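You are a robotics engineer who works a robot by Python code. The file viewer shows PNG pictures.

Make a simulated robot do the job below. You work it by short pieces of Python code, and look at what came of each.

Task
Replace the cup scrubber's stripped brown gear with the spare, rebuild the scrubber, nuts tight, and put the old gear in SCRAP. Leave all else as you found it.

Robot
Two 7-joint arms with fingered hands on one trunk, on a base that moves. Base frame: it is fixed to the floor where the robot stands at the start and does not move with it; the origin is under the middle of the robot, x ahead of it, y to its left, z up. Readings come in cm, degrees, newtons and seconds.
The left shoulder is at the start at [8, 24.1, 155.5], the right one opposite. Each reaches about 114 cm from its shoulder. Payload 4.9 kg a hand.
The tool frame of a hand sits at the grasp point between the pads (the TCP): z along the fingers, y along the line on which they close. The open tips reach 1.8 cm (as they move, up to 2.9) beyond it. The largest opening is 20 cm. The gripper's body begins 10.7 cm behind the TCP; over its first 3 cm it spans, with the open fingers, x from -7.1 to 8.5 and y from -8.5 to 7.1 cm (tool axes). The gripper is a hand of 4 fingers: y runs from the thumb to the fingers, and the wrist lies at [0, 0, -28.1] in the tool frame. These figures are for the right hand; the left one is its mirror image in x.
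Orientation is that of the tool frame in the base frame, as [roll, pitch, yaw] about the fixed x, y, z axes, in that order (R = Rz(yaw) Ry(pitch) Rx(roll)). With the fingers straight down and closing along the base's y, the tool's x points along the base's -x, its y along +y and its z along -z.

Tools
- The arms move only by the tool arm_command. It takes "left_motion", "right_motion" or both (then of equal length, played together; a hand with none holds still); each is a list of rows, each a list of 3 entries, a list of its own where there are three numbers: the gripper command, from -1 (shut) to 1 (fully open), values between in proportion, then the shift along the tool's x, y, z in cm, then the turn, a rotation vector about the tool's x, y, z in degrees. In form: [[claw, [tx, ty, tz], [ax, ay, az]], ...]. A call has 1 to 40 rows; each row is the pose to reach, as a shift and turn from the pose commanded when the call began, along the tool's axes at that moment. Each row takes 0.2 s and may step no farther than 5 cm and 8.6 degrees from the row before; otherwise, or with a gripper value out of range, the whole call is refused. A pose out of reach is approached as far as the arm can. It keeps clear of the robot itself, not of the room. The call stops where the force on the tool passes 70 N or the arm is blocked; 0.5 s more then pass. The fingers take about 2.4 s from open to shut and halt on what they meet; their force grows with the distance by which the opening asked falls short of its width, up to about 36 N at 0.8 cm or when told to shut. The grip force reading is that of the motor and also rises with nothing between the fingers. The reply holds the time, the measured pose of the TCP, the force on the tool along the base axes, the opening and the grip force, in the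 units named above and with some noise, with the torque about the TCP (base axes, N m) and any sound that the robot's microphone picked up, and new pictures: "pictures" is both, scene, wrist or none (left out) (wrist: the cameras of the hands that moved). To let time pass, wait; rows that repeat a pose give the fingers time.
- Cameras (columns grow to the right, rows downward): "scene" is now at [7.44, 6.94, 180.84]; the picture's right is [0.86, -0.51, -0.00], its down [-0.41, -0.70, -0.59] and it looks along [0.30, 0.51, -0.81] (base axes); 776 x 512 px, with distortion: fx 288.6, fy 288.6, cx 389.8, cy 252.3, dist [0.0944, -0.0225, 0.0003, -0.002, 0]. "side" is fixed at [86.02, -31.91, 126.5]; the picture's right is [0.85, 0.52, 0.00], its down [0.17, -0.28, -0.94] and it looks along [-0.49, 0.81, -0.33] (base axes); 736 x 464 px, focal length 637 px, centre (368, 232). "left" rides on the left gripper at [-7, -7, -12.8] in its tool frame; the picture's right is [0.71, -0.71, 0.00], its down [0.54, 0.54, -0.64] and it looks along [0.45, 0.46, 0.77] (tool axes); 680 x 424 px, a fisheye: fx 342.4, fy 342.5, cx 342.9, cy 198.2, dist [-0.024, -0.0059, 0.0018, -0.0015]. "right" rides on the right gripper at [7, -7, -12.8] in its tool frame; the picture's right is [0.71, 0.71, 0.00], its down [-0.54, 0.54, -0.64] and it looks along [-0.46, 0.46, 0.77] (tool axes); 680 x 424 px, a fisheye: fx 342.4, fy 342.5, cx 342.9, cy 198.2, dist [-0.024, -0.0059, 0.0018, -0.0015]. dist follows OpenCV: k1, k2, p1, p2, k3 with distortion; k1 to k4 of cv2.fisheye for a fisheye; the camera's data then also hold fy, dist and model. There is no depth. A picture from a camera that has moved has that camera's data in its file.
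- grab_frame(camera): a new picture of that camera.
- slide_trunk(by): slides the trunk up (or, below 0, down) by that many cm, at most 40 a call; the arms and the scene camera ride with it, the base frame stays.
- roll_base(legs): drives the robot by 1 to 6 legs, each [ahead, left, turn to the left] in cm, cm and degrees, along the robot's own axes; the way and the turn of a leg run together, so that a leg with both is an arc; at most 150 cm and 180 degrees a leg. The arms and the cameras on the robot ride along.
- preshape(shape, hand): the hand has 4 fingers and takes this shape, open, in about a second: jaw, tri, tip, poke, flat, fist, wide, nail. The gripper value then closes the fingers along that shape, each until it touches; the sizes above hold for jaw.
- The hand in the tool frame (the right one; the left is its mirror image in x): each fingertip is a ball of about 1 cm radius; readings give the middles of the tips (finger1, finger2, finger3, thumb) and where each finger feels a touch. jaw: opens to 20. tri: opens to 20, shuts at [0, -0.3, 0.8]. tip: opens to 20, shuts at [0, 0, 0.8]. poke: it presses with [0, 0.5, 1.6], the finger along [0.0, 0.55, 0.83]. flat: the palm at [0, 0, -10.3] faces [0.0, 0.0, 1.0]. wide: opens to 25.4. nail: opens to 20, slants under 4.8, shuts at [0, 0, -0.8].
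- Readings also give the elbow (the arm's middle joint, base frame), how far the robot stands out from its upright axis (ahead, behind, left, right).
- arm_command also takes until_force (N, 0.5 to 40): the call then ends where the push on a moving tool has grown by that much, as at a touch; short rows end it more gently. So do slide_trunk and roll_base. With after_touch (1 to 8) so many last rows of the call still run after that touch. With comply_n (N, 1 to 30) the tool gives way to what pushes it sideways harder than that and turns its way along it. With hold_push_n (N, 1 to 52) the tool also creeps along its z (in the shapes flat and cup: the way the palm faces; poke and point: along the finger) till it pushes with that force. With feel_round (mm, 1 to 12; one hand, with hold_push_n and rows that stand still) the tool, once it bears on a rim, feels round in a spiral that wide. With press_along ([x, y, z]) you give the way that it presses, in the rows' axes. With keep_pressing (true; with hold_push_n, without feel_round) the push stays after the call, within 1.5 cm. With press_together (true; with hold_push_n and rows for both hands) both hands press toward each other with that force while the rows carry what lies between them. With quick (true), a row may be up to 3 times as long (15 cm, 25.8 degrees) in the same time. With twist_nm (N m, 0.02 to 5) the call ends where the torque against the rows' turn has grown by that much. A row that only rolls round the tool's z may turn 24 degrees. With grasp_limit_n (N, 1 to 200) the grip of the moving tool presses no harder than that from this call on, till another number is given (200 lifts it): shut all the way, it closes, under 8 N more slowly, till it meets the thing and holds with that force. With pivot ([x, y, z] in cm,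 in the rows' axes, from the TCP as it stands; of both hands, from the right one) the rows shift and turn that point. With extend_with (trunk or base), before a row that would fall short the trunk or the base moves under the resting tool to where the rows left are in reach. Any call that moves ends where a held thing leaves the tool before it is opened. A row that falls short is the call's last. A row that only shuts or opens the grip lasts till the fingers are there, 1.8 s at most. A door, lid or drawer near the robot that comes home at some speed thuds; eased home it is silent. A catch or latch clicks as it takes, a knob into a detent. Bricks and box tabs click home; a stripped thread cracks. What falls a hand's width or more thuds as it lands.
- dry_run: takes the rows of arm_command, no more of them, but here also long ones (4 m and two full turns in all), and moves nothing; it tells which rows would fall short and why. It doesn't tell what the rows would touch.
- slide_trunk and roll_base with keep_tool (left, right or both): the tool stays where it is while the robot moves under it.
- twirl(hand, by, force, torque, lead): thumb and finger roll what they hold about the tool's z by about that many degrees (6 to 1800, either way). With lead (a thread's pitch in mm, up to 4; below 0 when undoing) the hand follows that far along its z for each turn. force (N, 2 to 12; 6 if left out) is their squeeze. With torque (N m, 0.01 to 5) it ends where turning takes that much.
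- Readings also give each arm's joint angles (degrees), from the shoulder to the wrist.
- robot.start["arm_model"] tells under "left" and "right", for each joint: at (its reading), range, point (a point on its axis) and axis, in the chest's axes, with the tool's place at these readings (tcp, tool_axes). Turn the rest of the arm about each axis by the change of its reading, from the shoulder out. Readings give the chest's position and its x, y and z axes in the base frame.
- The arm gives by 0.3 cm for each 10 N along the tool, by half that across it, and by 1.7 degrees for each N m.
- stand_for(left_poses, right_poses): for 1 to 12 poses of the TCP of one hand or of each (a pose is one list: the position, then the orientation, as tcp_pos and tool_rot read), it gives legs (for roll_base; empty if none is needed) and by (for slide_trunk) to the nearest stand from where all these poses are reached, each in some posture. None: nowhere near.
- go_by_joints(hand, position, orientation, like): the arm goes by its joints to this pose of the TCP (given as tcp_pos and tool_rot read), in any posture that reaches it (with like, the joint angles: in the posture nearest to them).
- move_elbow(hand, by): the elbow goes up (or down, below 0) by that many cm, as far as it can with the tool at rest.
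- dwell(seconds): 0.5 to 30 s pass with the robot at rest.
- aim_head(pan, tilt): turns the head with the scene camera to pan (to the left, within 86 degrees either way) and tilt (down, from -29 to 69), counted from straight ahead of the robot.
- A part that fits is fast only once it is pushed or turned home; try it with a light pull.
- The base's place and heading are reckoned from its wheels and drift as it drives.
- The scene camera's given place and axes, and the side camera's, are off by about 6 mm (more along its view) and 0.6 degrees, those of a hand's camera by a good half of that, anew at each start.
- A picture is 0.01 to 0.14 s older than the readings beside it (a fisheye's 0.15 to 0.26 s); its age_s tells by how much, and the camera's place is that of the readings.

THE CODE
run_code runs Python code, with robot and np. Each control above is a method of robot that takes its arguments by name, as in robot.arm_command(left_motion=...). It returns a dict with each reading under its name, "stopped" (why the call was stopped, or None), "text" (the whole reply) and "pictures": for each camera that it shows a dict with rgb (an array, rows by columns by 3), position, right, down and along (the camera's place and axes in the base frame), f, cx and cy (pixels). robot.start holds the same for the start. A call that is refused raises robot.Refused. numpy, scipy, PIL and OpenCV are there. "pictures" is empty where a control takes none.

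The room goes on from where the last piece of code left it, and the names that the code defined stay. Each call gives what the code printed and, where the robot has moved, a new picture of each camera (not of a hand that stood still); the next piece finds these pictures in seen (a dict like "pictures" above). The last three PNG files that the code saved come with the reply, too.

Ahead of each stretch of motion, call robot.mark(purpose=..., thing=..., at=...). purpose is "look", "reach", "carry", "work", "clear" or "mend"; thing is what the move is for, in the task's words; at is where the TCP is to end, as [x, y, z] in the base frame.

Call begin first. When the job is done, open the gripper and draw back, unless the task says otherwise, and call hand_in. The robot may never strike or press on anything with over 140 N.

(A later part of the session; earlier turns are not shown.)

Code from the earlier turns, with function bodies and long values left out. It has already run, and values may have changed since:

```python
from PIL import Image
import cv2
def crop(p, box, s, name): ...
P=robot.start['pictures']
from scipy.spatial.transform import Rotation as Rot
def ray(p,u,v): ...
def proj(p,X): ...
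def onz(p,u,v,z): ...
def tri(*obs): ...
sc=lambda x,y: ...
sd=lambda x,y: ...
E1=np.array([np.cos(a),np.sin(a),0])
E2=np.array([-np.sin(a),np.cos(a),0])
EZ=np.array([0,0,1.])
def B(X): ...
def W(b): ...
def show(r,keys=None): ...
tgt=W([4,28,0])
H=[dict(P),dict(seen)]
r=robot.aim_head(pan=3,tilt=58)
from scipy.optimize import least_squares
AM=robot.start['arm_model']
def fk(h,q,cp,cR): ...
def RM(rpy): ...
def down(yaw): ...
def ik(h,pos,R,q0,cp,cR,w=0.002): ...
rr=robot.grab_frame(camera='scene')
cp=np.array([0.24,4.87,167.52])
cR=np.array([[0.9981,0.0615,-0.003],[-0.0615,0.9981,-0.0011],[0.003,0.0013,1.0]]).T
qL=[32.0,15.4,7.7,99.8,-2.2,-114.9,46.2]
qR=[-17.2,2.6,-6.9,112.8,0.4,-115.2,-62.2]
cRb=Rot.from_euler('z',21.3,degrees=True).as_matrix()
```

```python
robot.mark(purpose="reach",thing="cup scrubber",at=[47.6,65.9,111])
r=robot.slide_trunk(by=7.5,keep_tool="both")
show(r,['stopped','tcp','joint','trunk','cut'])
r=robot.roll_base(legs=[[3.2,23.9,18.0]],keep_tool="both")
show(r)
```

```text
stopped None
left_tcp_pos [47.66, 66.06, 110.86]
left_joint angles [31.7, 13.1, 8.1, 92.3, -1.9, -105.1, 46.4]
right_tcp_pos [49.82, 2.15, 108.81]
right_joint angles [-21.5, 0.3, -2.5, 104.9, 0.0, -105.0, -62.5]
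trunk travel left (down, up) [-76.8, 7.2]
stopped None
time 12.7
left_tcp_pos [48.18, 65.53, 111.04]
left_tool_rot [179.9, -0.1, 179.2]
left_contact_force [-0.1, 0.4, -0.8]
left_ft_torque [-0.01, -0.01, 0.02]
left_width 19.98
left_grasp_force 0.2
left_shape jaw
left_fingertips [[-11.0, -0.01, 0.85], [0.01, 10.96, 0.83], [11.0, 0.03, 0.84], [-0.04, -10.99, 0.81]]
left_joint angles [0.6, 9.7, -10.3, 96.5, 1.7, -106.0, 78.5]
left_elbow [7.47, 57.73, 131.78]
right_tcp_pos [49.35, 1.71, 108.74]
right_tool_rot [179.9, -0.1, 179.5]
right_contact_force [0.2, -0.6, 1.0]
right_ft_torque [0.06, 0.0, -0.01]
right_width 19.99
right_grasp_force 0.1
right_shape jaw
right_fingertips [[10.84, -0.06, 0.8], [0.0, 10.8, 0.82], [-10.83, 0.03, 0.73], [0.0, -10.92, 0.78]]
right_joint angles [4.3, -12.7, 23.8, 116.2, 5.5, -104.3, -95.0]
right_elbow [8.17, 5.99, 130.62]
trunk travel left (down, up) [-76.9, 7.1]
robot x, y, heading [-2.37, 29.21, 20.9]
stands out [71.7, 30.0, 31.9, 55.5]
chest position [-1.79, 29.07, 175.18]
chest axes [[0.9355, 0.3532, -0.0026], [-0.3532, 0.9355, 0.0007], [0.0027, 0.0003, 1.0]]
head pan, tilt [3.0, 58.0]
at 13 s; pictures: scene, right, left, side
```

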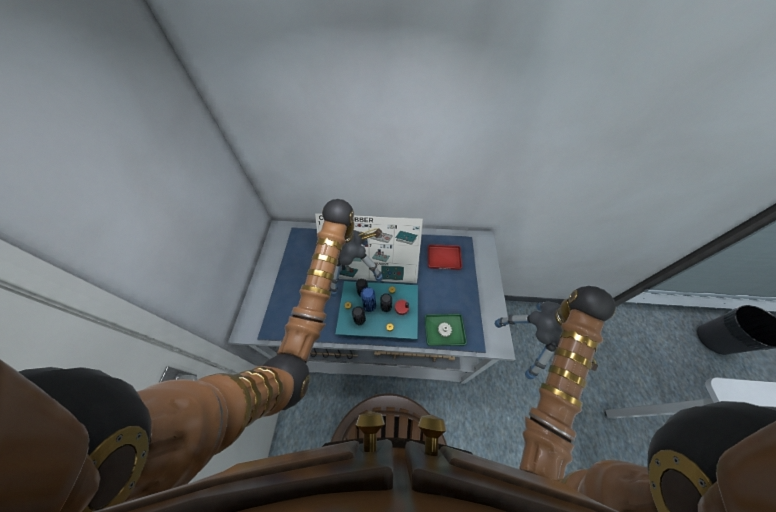

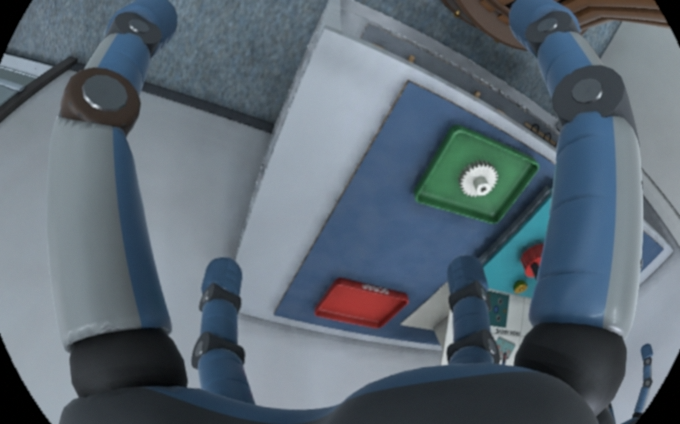

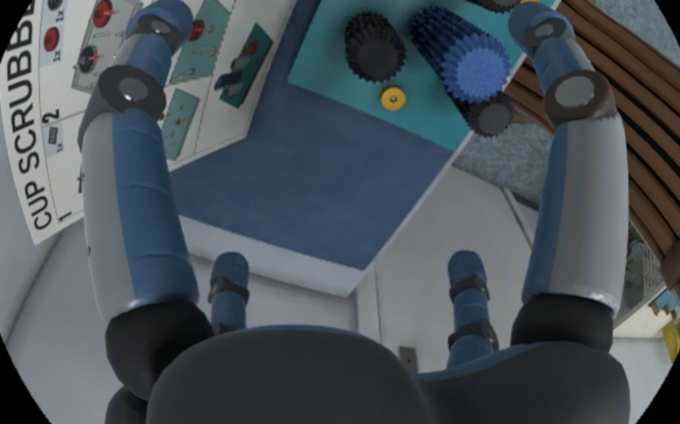

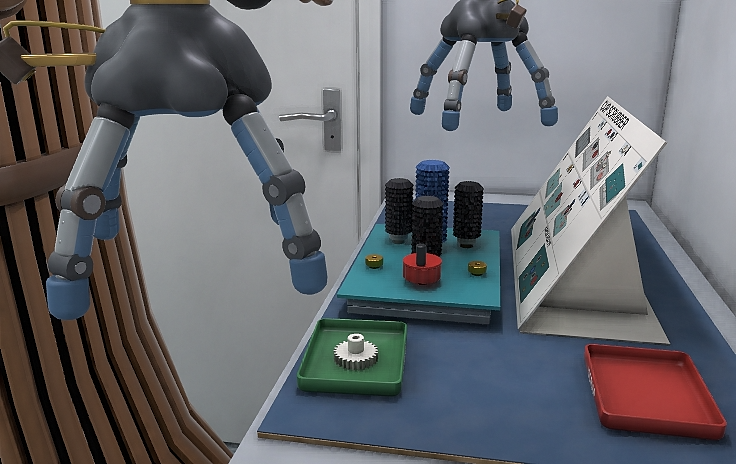

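```python
from scipy.spatial.transform import Slerp
H.append(dict(seen))
ST={'r':r}
def pose(h): 
    r=ST['r']; return np.array(r[h+'_tcp_pos'],float),RM(r[h+'_tool_rot'])
CMD={h:pose(h) for h in('left','right')}; GR={'left':1.0,'right':1.0}
def gw(w,full=20.): return float(np.clip(2*w/full-1,-1,1))
def dn(y): return down(21.3+y)      # yaw counted from the bench's depth direction
def path(p0,R0,g0,wps,blend=3.0):
    # dense polyline with rounded corners; wps: (pos,R,grip)
    Ps=[p0]+[np.array(w[0],float) for w in wps]; Rs=[R0]; Gs=[g0]
    for w in wps:
        Rs.append(Rs[-1] if w[1] is None else w[1]); Gs.append(Gs[-1] if w[2] is None else w[2])
    L=[max(np.linalg.norm(Ps[i+1]-Ps[i]),np.degrees(Rot.from_matrix(Rs[i].T@Rs[i+1]).magnitude())*4.6/8.0,abs(Gs[i+1]-Gs[i])*6*2.5,1e-3) for i in range(len(wps))]
    S=np.r_[0,np.cumsum(L)]; sl=Slerp(S,Rot.from_matrix(np.array(Rs))); Ps=np.array(Ps)
    def lin(s): return np.array([np.interp(s,S,Ps[:,k]) for k in range(3)])
    def f(s):
        s=min(max(s,0),S[-1]); p=lin(s)
        for i in range(1,len(S)-1):
            b=min(blend,L[i-1]/2,L[i]/2)
            if b>0 and abs(s-S[i])<b:
                t=(s-S[i]+b)/(2*b); p=(1-t)**2*lin(S[i]-b)+2*t*(1-t)*Ps[i]+t*t*lin(S[i]+b)
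        return p,sl(s).as_matrix(),float(np.interp(s,S,Gs))
    return f,S[-1]
def prof(n):
    v=np.ones(n); k=min(3,n//2)
    for i in range(k):
        v[i]=min(v[i],(i+1)/(k+1)); v[n-1-i]=min(v[n-1-i],(i+0.7)/(k+1))
    return np.cumsum(v)/v.sum(),1/v.sum()
def plan(left=None,right=None,step=4.2,blend=3.0,n=None,hold=0):
    F={h:path(*CMD[h],GR[h],w,blend) for h,w in(('left',left),('right',right)) if w}
    Lm=max(v[1] for v in F.values())
    if n is None:
        n=1
        while prof(n)[1]*Lm>step: n+=1
    u=list(prof(n)[0])+[1.0]*hold; out={}; ends={}
    for h,(f,L) in F.items():
        p0,R0=CMD[h]; rows=[]
        for x in u:
            p,R,g=f(x*L)
            rows.append([round(g,4),[round(float(c),4) for c in R0.T@(p-p0)],[round(float(c),4) for c in Rot.from_matrix(R0.T@R).as_rotvec(degrees=True)]])
        out[h+'_motion']=rows; ends[h]=f(L)
    return out,ends
def rep(r,hs):
    print('t',r['time'],'stopped:',r['stopped'],{k:v for k,v in r.items() if k not in BASEK and not k.startswith(('left_','right_'))})
    for h in hs:
        print(' ',h,'B',B(r[h+'_tcp_pos']),'rot',r[h+'_tool_rot'],'F',B(r[h+'_contact_force']),'T',B(r[h+'_ft_torque']),'w',r[h+'_width'],'gf',r[h+'_grasp_force'],'q',r[h+'_joint angles'],{k:v for k,v in r.items() if k.startswith(h+'_') and k not in BASEK})
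BASEK=set(robot.start.keys())
def go(left=None,right=None,step=4.2,blend=3.0,n=None,hold=0,quiet=False,**kw):
    out,ends=plan(left,right,step,blend,n,hold)
    r=robot.arm_command(**out,**kw); ST['r']=r
    for h,(p,R,g) in ends.items():
        GR[h]=g
        if r['stopped'] or any(k in kw for k in('hold_push_n','comply_n')) or np.linalg.norm(np.array(r[h+'_tcp_pos'])-p)>0.6: CMD[h]=pose(h)
        else: CMD[h]=(p,R)
    if not quiet: rep(r,list(ends))
    return r
def dry(left=None,right=None,**kw):
    out,ends=plan(left,right,**kw); d=robot.dry_run(**out); print(len(list(out.values())[0]),'rows;',d['text']); return d
def mark(purpose,thing,b): robot.mark(purpose=purpose,thing=thing,at=[round(float(x),1) for x in W(b)])
mv=dict(left=[(W([61,38,112]),dn(45),1.0)],right=[(W([56,6,106]),dn(180),1.0)])
dry(**mv)
```

```text
19 rows; every row is in reach
left fingertips at the last pose, as now bent (base frame): [[38.4, 47.6, 111.2], [52.9, 53.2, 111.2], [47.2, 67.7, 111.2], [32.7, 62.1, 111.2]]
right fingertips at the last pose, as now bent (base frame): [[39.7, 22.0, 105.3], [45.9, 36.1, 105.3], [60.1, 29.9, 105.4], [53.9, 15.7, 105.4]]
at 13 s; pictures: scene, side
```

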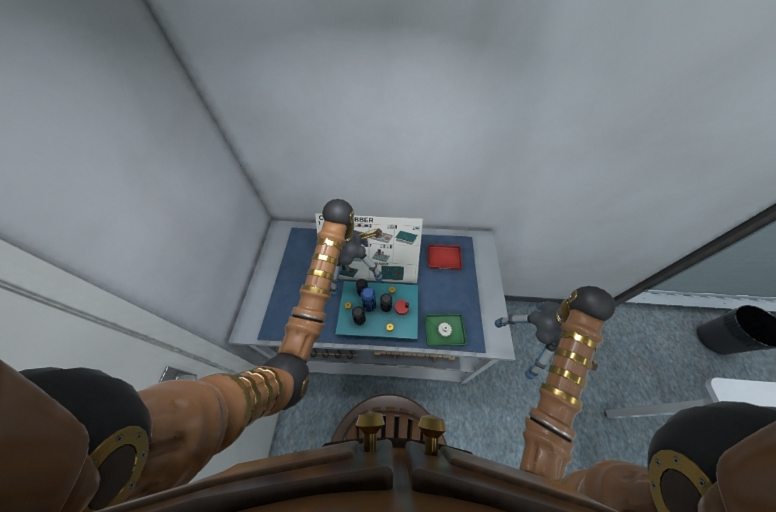

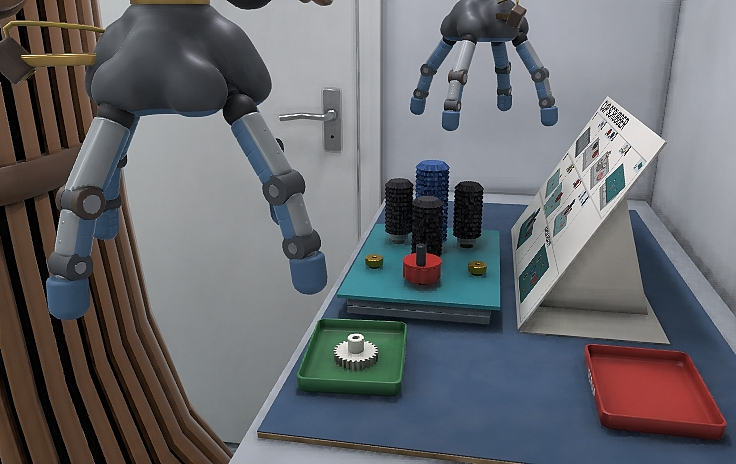

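```python
mark("reach","blue brush",[61,38,112])
r=go(left=[(W([61,38,112]),dn(45),1.0)],right=[(W([58,7,104]),dn(210),1.0)])
```

```text
t 17.7 stopped: None {"left joints allow a turn about the tool's z of": [140.0, -200.0], "right joints allow a turn about the tool's z of": [290.0, -60.0]}
  left B [ 60.79  38.21 111.98] rot [179.8, -0.1, 66.4] F [ 0.58 -0.44 -0.3 ] T [-0.03 -0.05  0.  ] w 19.98 gf 0.2 q [2.2, 1.8, -19.2, 107.5, 0.7, -109.0, -27.2] {}
  right B [ 57.95   6.87 104.13] rot [180.0, -0.1, -128.7] F [0.37 0.39 0.6 ] T [-0.01  0.01  0.02] w 19.99 gf 0.0 q [-13.9, -5.0, 8.0, 103.5, 0.7, -98.5, -114.7] {}
at 18 s; pictures: scene, right, left, side
```

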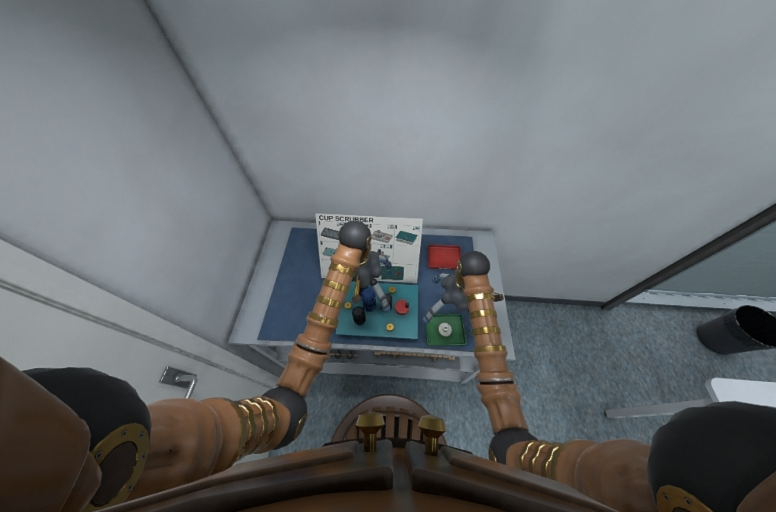

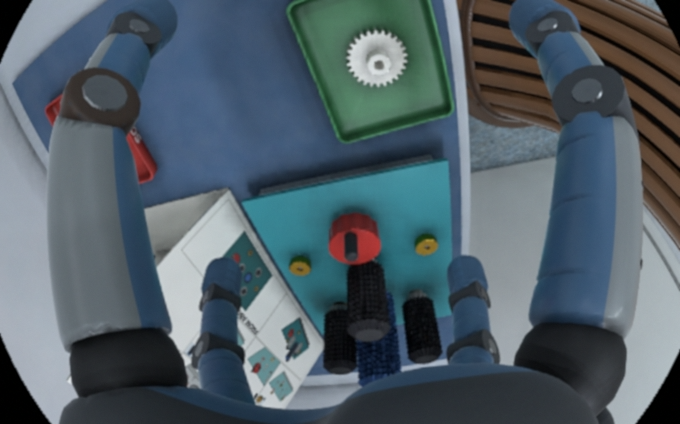

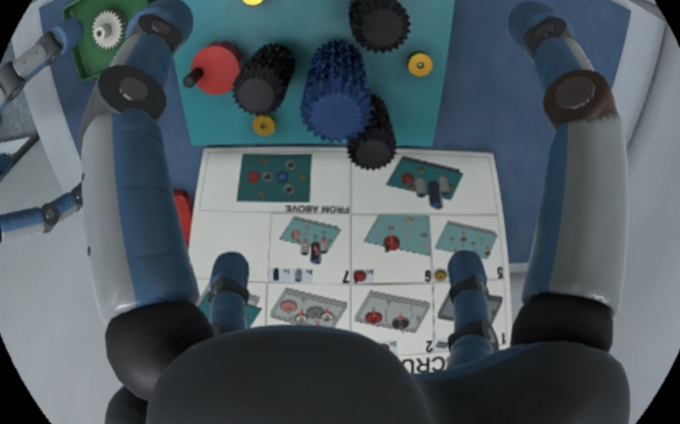

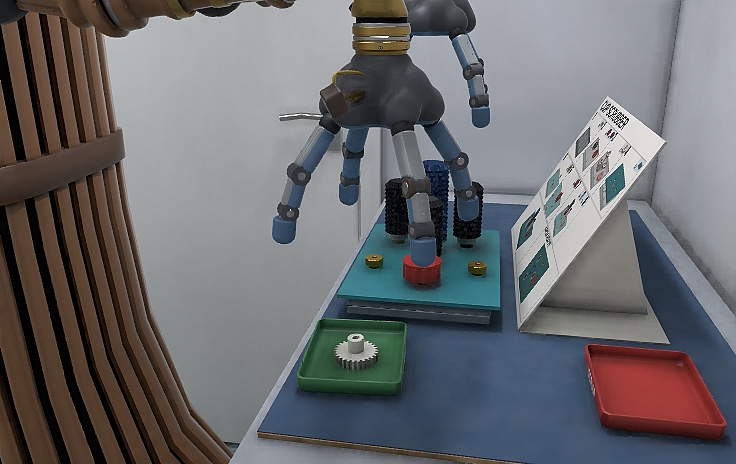

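```python
import time
def avg(cam,n=5):
    ps=[robot.grab_frame(camera=cam)['pictures'][cam] for _ in range(n)]
    p=dict(ps[-1]); p['rgb']=np.clip(np.mean([q['rgb'].astype(float) for q in ps],0)+.5,0,255).astype(np.uint8)
    for k in('position','right','down','along'): p[k]=np.mean([q[k] for q in ps],0)
    return p
def warp(p,O,U,V,w,h,s):
    uu,vv=np.meshgrid((np.arange(int(w*s))+.5)/s,(np.arange(int(h*s))+.5)/s)
    X=O+uu.reshape(-1,1)*U+vv.reshape(-1,1)*V
    m=proj(p,X).astype(np.float32).reshape(uu.shape+(2,))
    return cv2.remap(p['rgb'],m[...,0],m[...,1],cv2.INTER_CUBIC)
def top(p,e1,e2,z,s=30,grid=1,gam=1.0):
    # picture: up = +e1, left = +e2
    im=warp(p,W([e1[1],e2[1],z]),-E2,-E1,e2[1]-e2[0],e1[1]-e1[0],s)
    if gam!=1: im=(255*(im/255.)**gam).astype(np.uint8)
    im=np.ascontiguousarray(im)
    if grid:
        for x in np.arange(np.ceil(e2[0]),e2[1],grid):
            u=int((e2[1]-x)*s); cv2.line(im,(u,0),(u,8),(255,255,0),1); cv2.putText(im,'%g'%x,(u-8,20),0,0.35,(255,255,0),1)
        for y in np.arange(np.ceil(e1[0]),e1[1],grid):
            v=int((e1[1]-y)*s); cv2.line(im,(0,v),(8,v),(255,255,0),1); cv2.putText(im,'%g'%y,(10,v+4),0,0.35,(255,255,0),1)
    return im
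def save(im,n): Image.fromarray(im).save(n)
L1=avg('left');R1=avg('right');S1=avg('side')
dv=W([75.3-90.5,0,85-111.4]);Lc=np.linalg.norm(dv)
save(warp(L1,W([90.5,65,111.4]),-E2,dv/Lc,48,Lc+1,30),'a.png')
save(top(L1,(48,76),(16,54),88.3,s=35),'b.png')
save(np.array(Image.fromarray(R1['rgb']).crop((220,0,480,400)).rotate(180).resize((1040,1600),Image.LANCZOS)),'c.png')
```

```text
at 18 s; pictures: a.png, b.png, c.png
```

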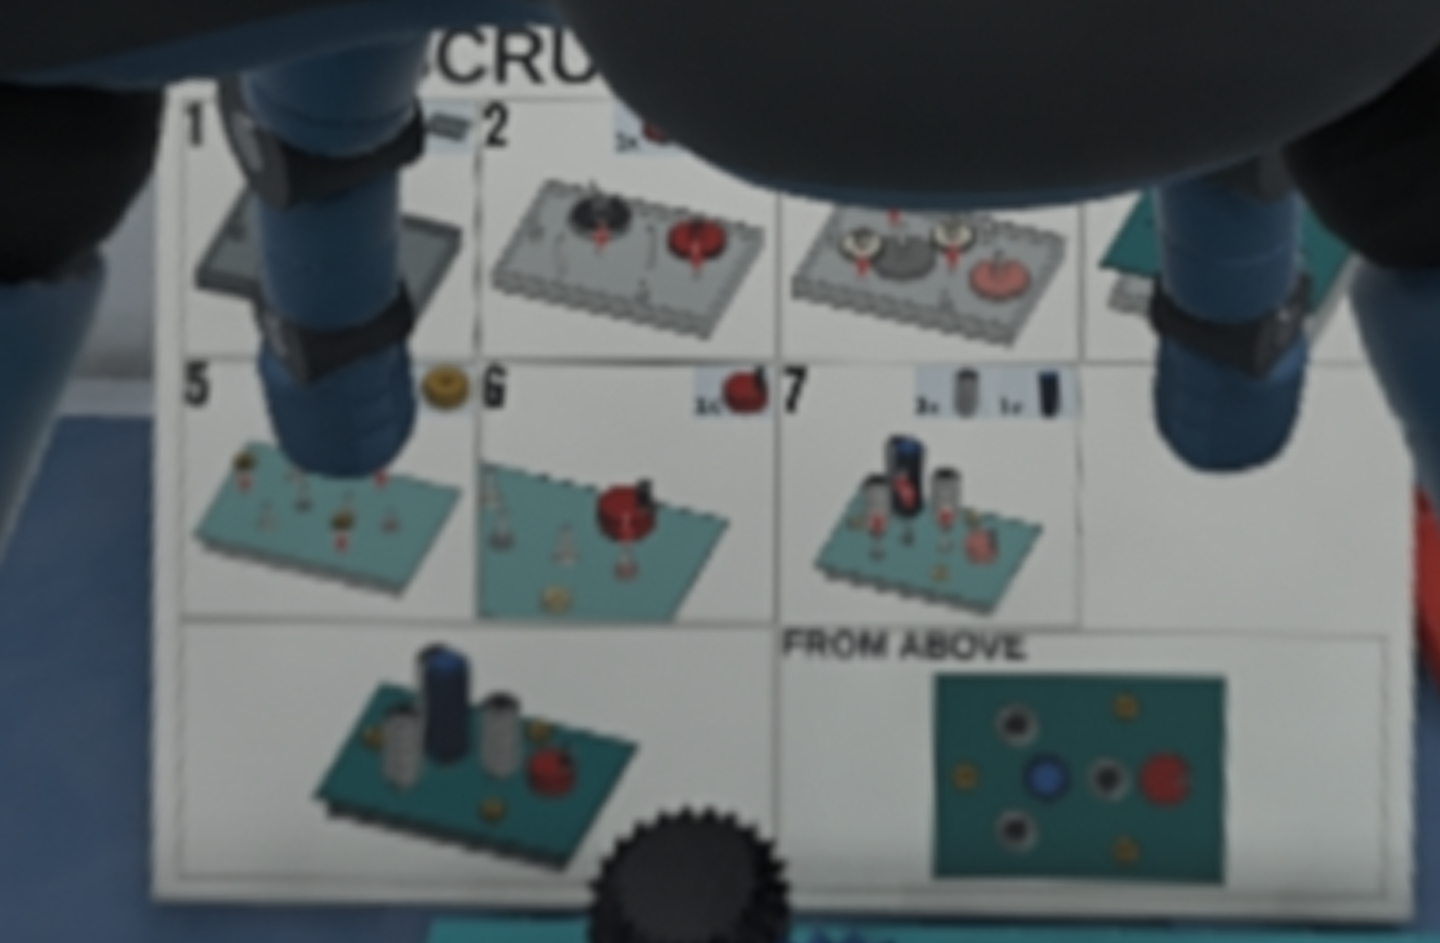

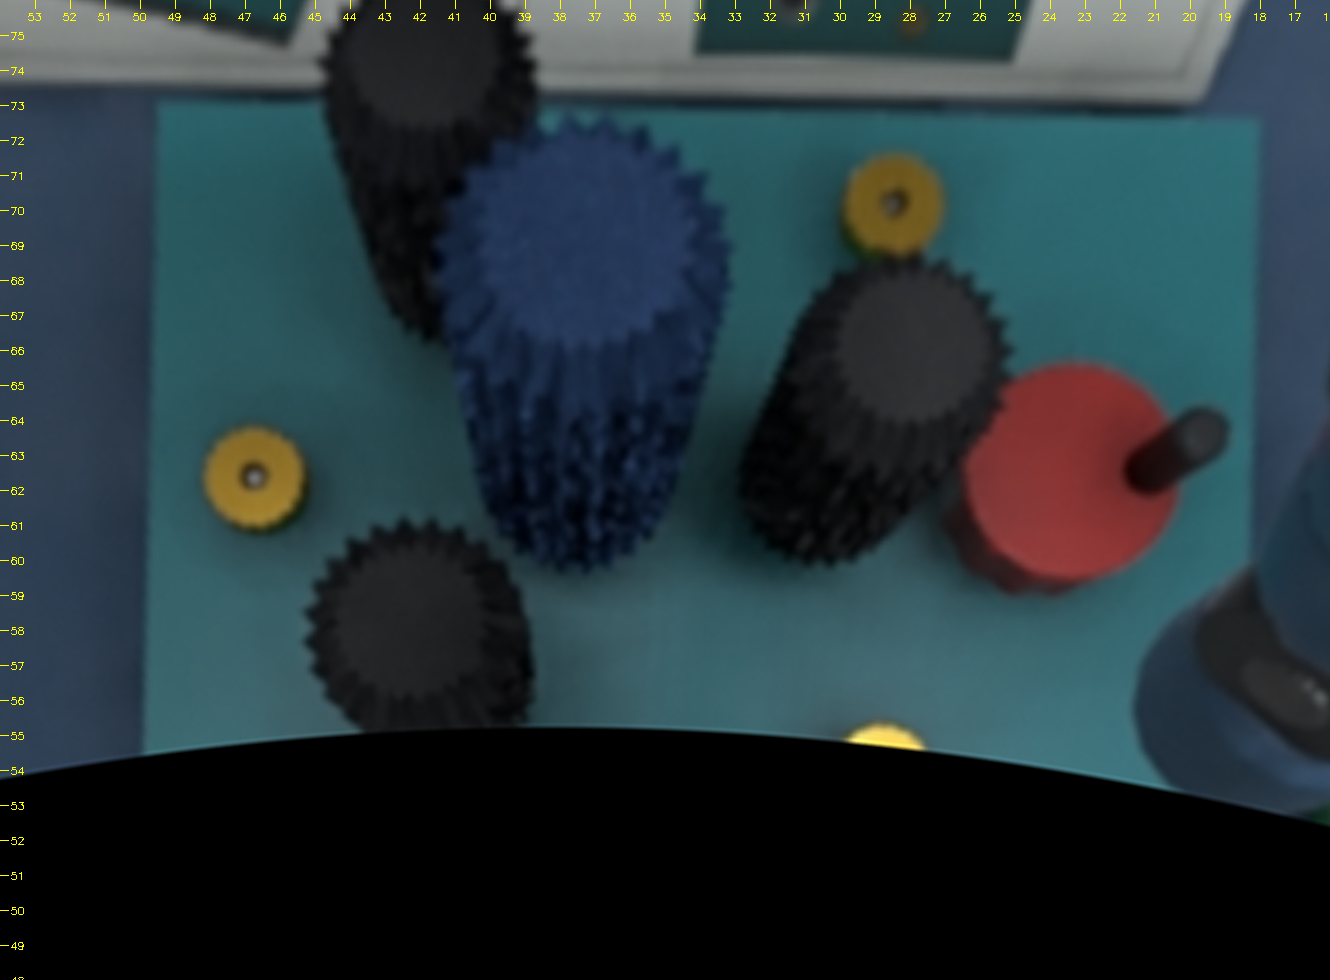

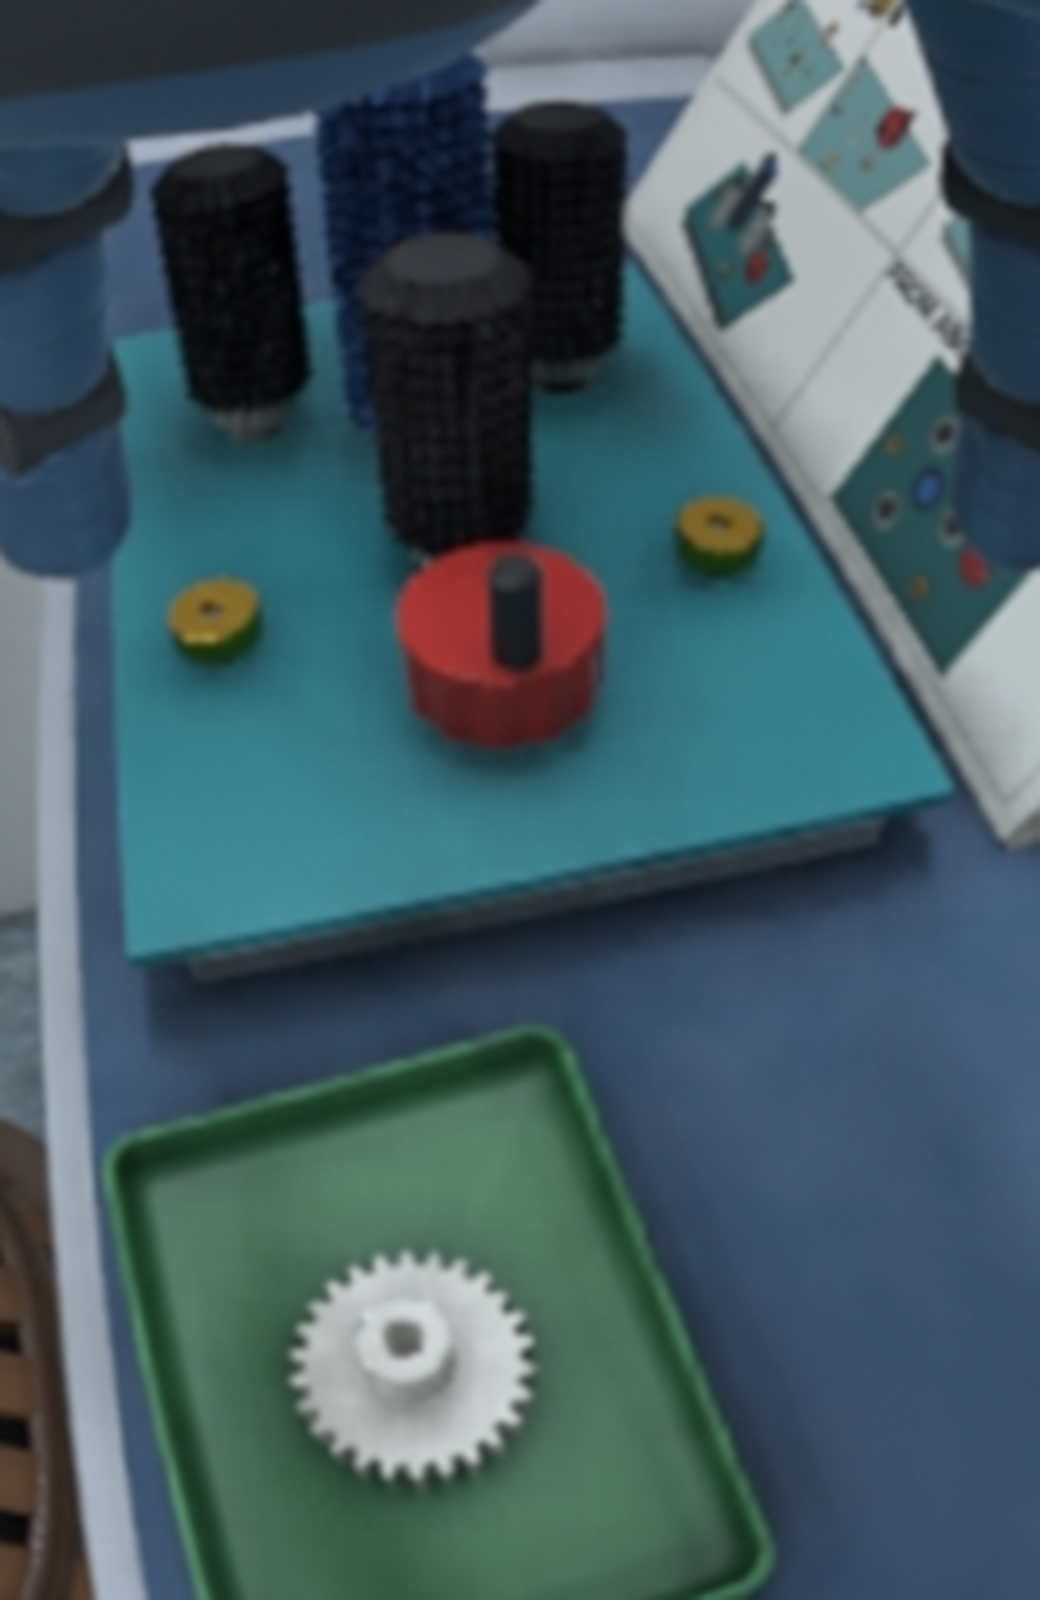

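```python
def zoom(p,box,s,gam=1,rot=0):
    im=Image.fromarray((255*(p['rgb']/255.)**gam).astype(np.uint8)).crop(box)
    return np.array(im.resize((int(im.width*s),int(im.height*s)),Image.BICUBIC).rotate(rot,expand=True))
S0=dict(H[1]['side']); S0['rgb']=np.mean([H[i]['side']['rgb'] for i in range(3)],0).astype(np.uint8)
save(zoom(S0,(330,150,510,330),7,0.65),'a.png')
save(np.hstack([zoom(S1,(325,322,387,384),11),zoom(R1,(346,28,408,90),11,1.6,180)]),'b.png')
save(np.vstack([warp(H[0]['left'],W([90.5,65,111.4]),-E2,dv/Lc,36,22,35),warp(H[1]['left'],W([90.5,65,111.4]),-E2,dv/Lc,36,22,35)]),'c.png')
```

```text
at 18 s; pictures: a.png, b.png, c.png
```

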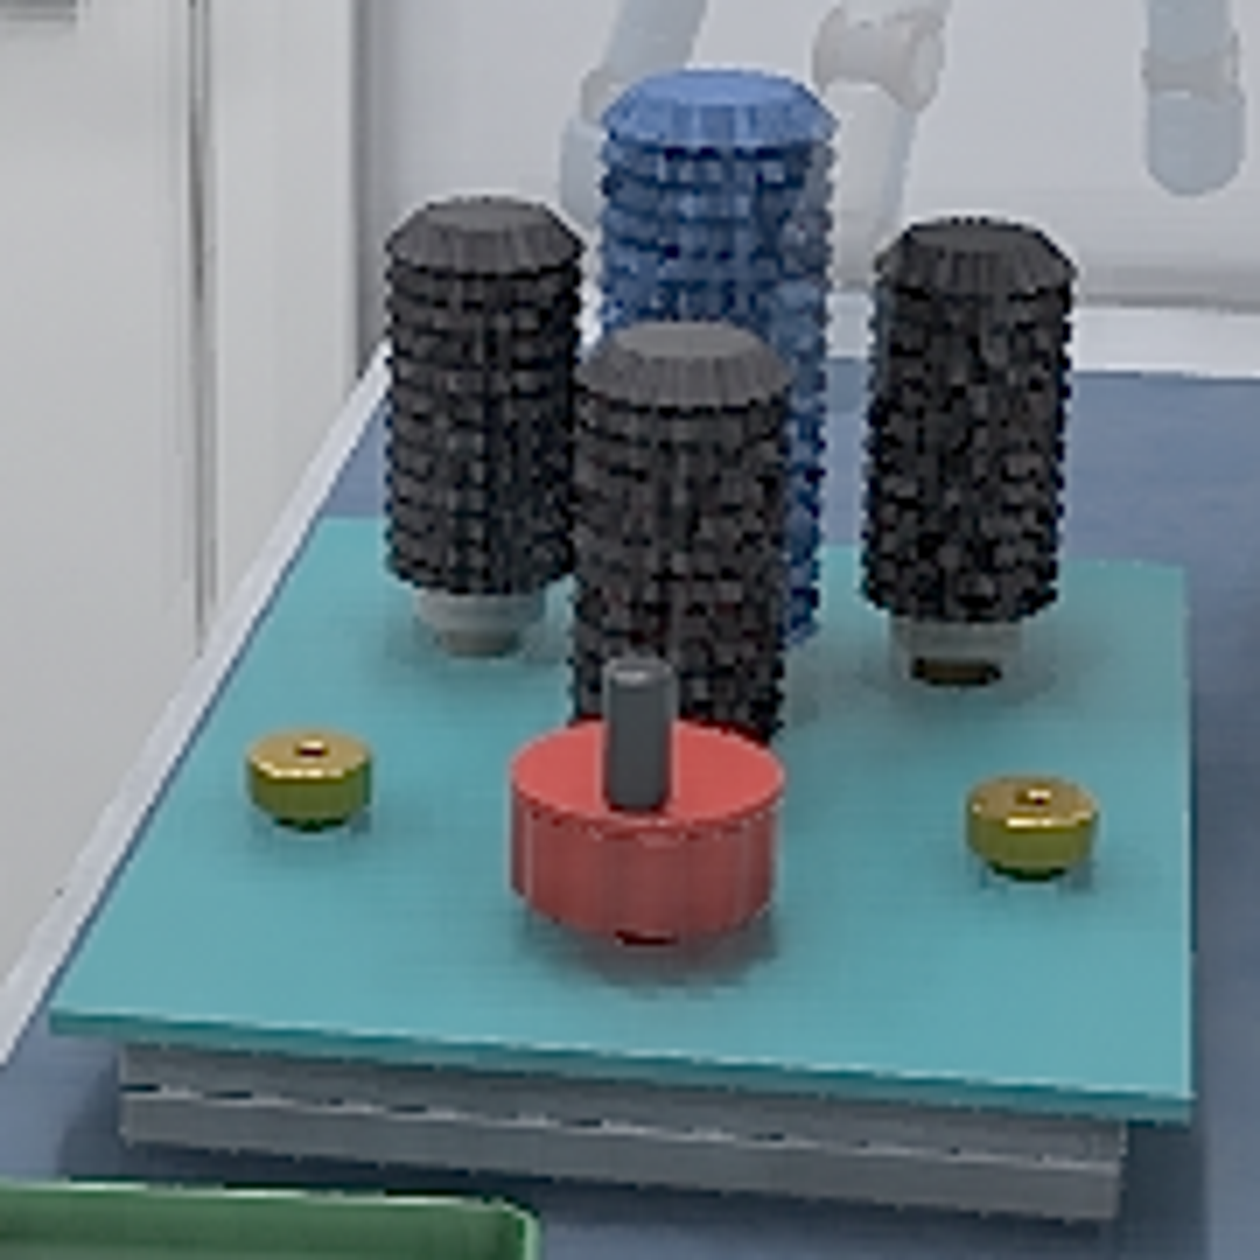

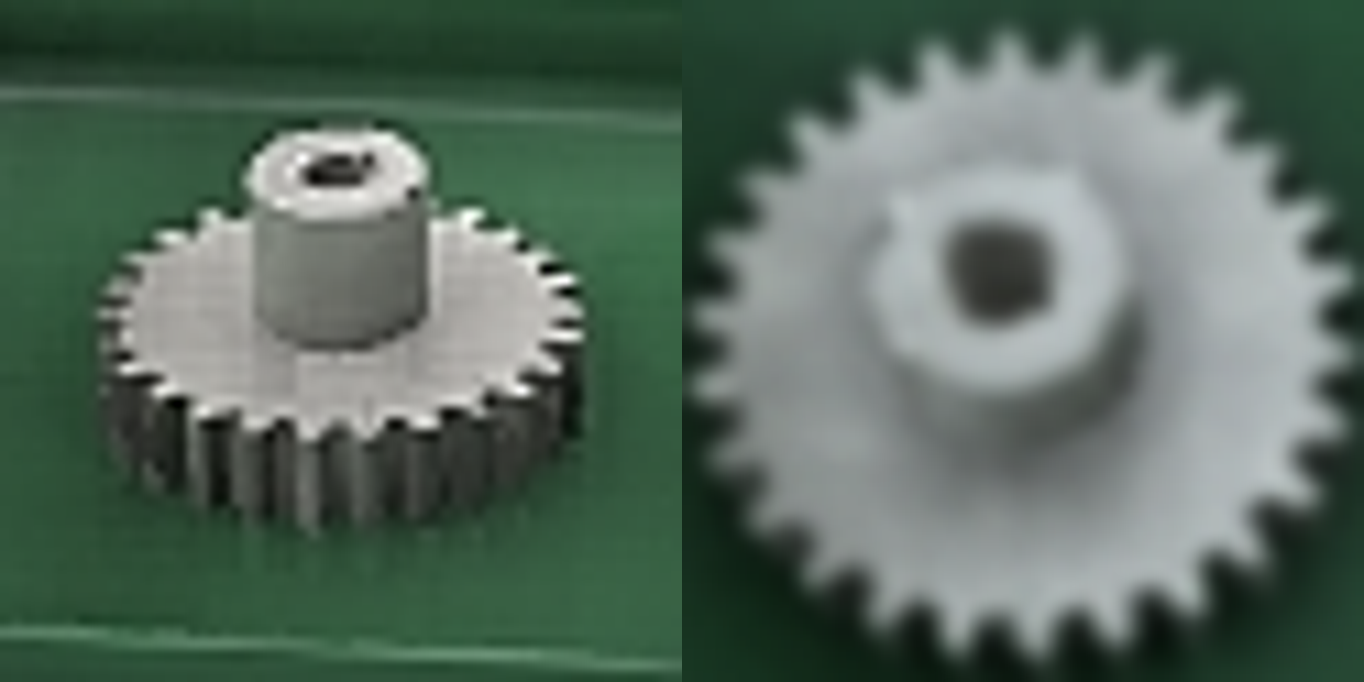

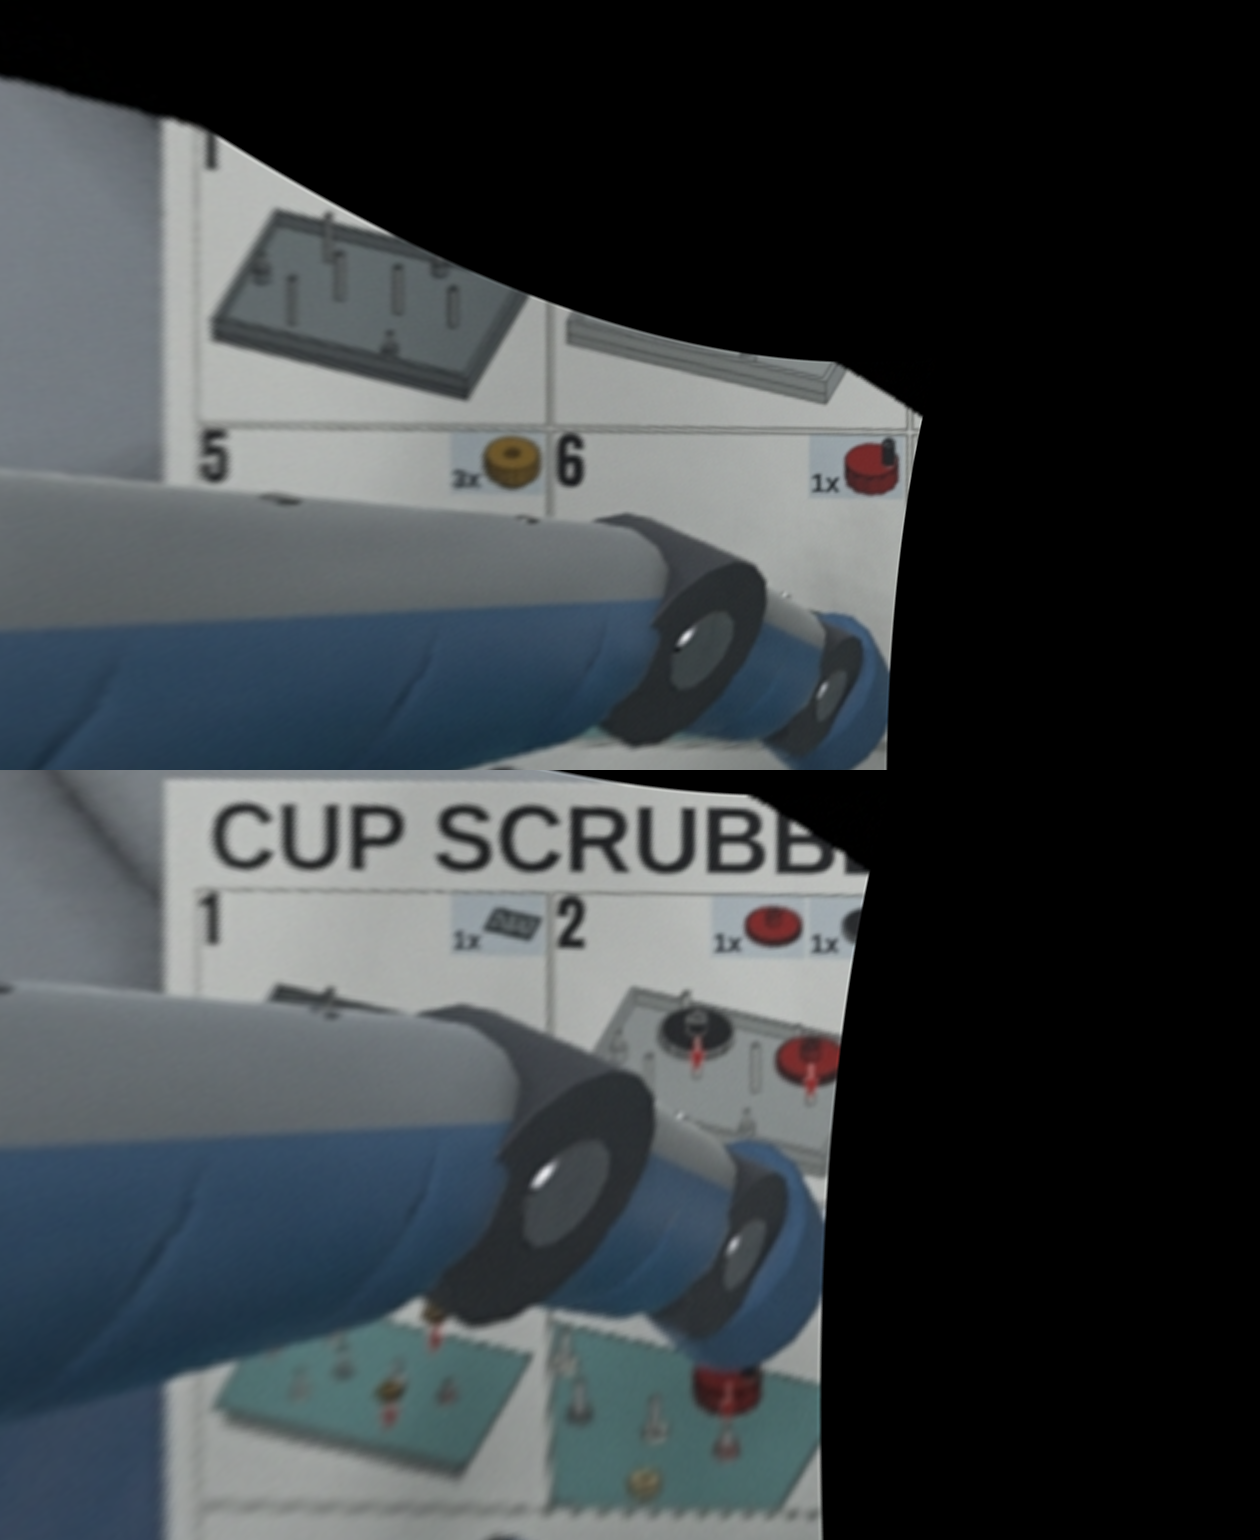

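```python
save(top(H[2]['left'],(48,76),(26,54),88.3,s=35),'a.png')
save(zoom(S1,(250,90,510,280),5),'b.png')
for h in('left','right'):
    p,R=pose(h); print(h,[np.round(proj(S1,p+R@np.array(t))[0],1) for t in ST['r'][h+'_fingertips']])
im=zoom(L1,(0,0,680,424),2)
for cam,pp,nm in(('left',L1,'l'),('right',R1,'r')):
    p,R=pose(cam); print(cam,[np.round(proj(pp,p+R@np.array(t))[0],1) for t in ST['r'][cam+'_fingertips']])
    print(R.T@(pp['position']-p),R.T@pp['right'],R.T@pp['down'],R.T@pp['along'])
```

```text
left [array([372. , 121.5]), array([480.5, 124.1]), array([481.5, 108.4]), array([387.3, 106.3])]
right [array([286.4, 236.2]), array([349.7, 200.1]), array([464.5, 214.8]), array([419.5, 258.3])]
left [array([161.5,  29.2]), array([227.9, 267.3]), array([458. , 267.4]), array([523.1,  28.1])]
[ -6.87839785  -6.95811157 -12.86639135] [ 0.70870653 -0.70555006  0.00117411] [ 0.54132403  0.5425691  -0.64246619] [0.45250702 0.45588523 0.76638694]
right [array([521.9,  30.2]), array([456.2, 267.2]), array([227.1, 267.9]), array([160.8,  29.3])]
[  6.90783406  -6.88740945 -12.75796299] [7.09898836e-01 7.04408087e-01 1.39006788e-04] [-0.53907655  0.54348895 -0.64344185] [-0.45326453  0.45662563  0.76551007]
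at 18 s; pictures: a.png, b.png
```

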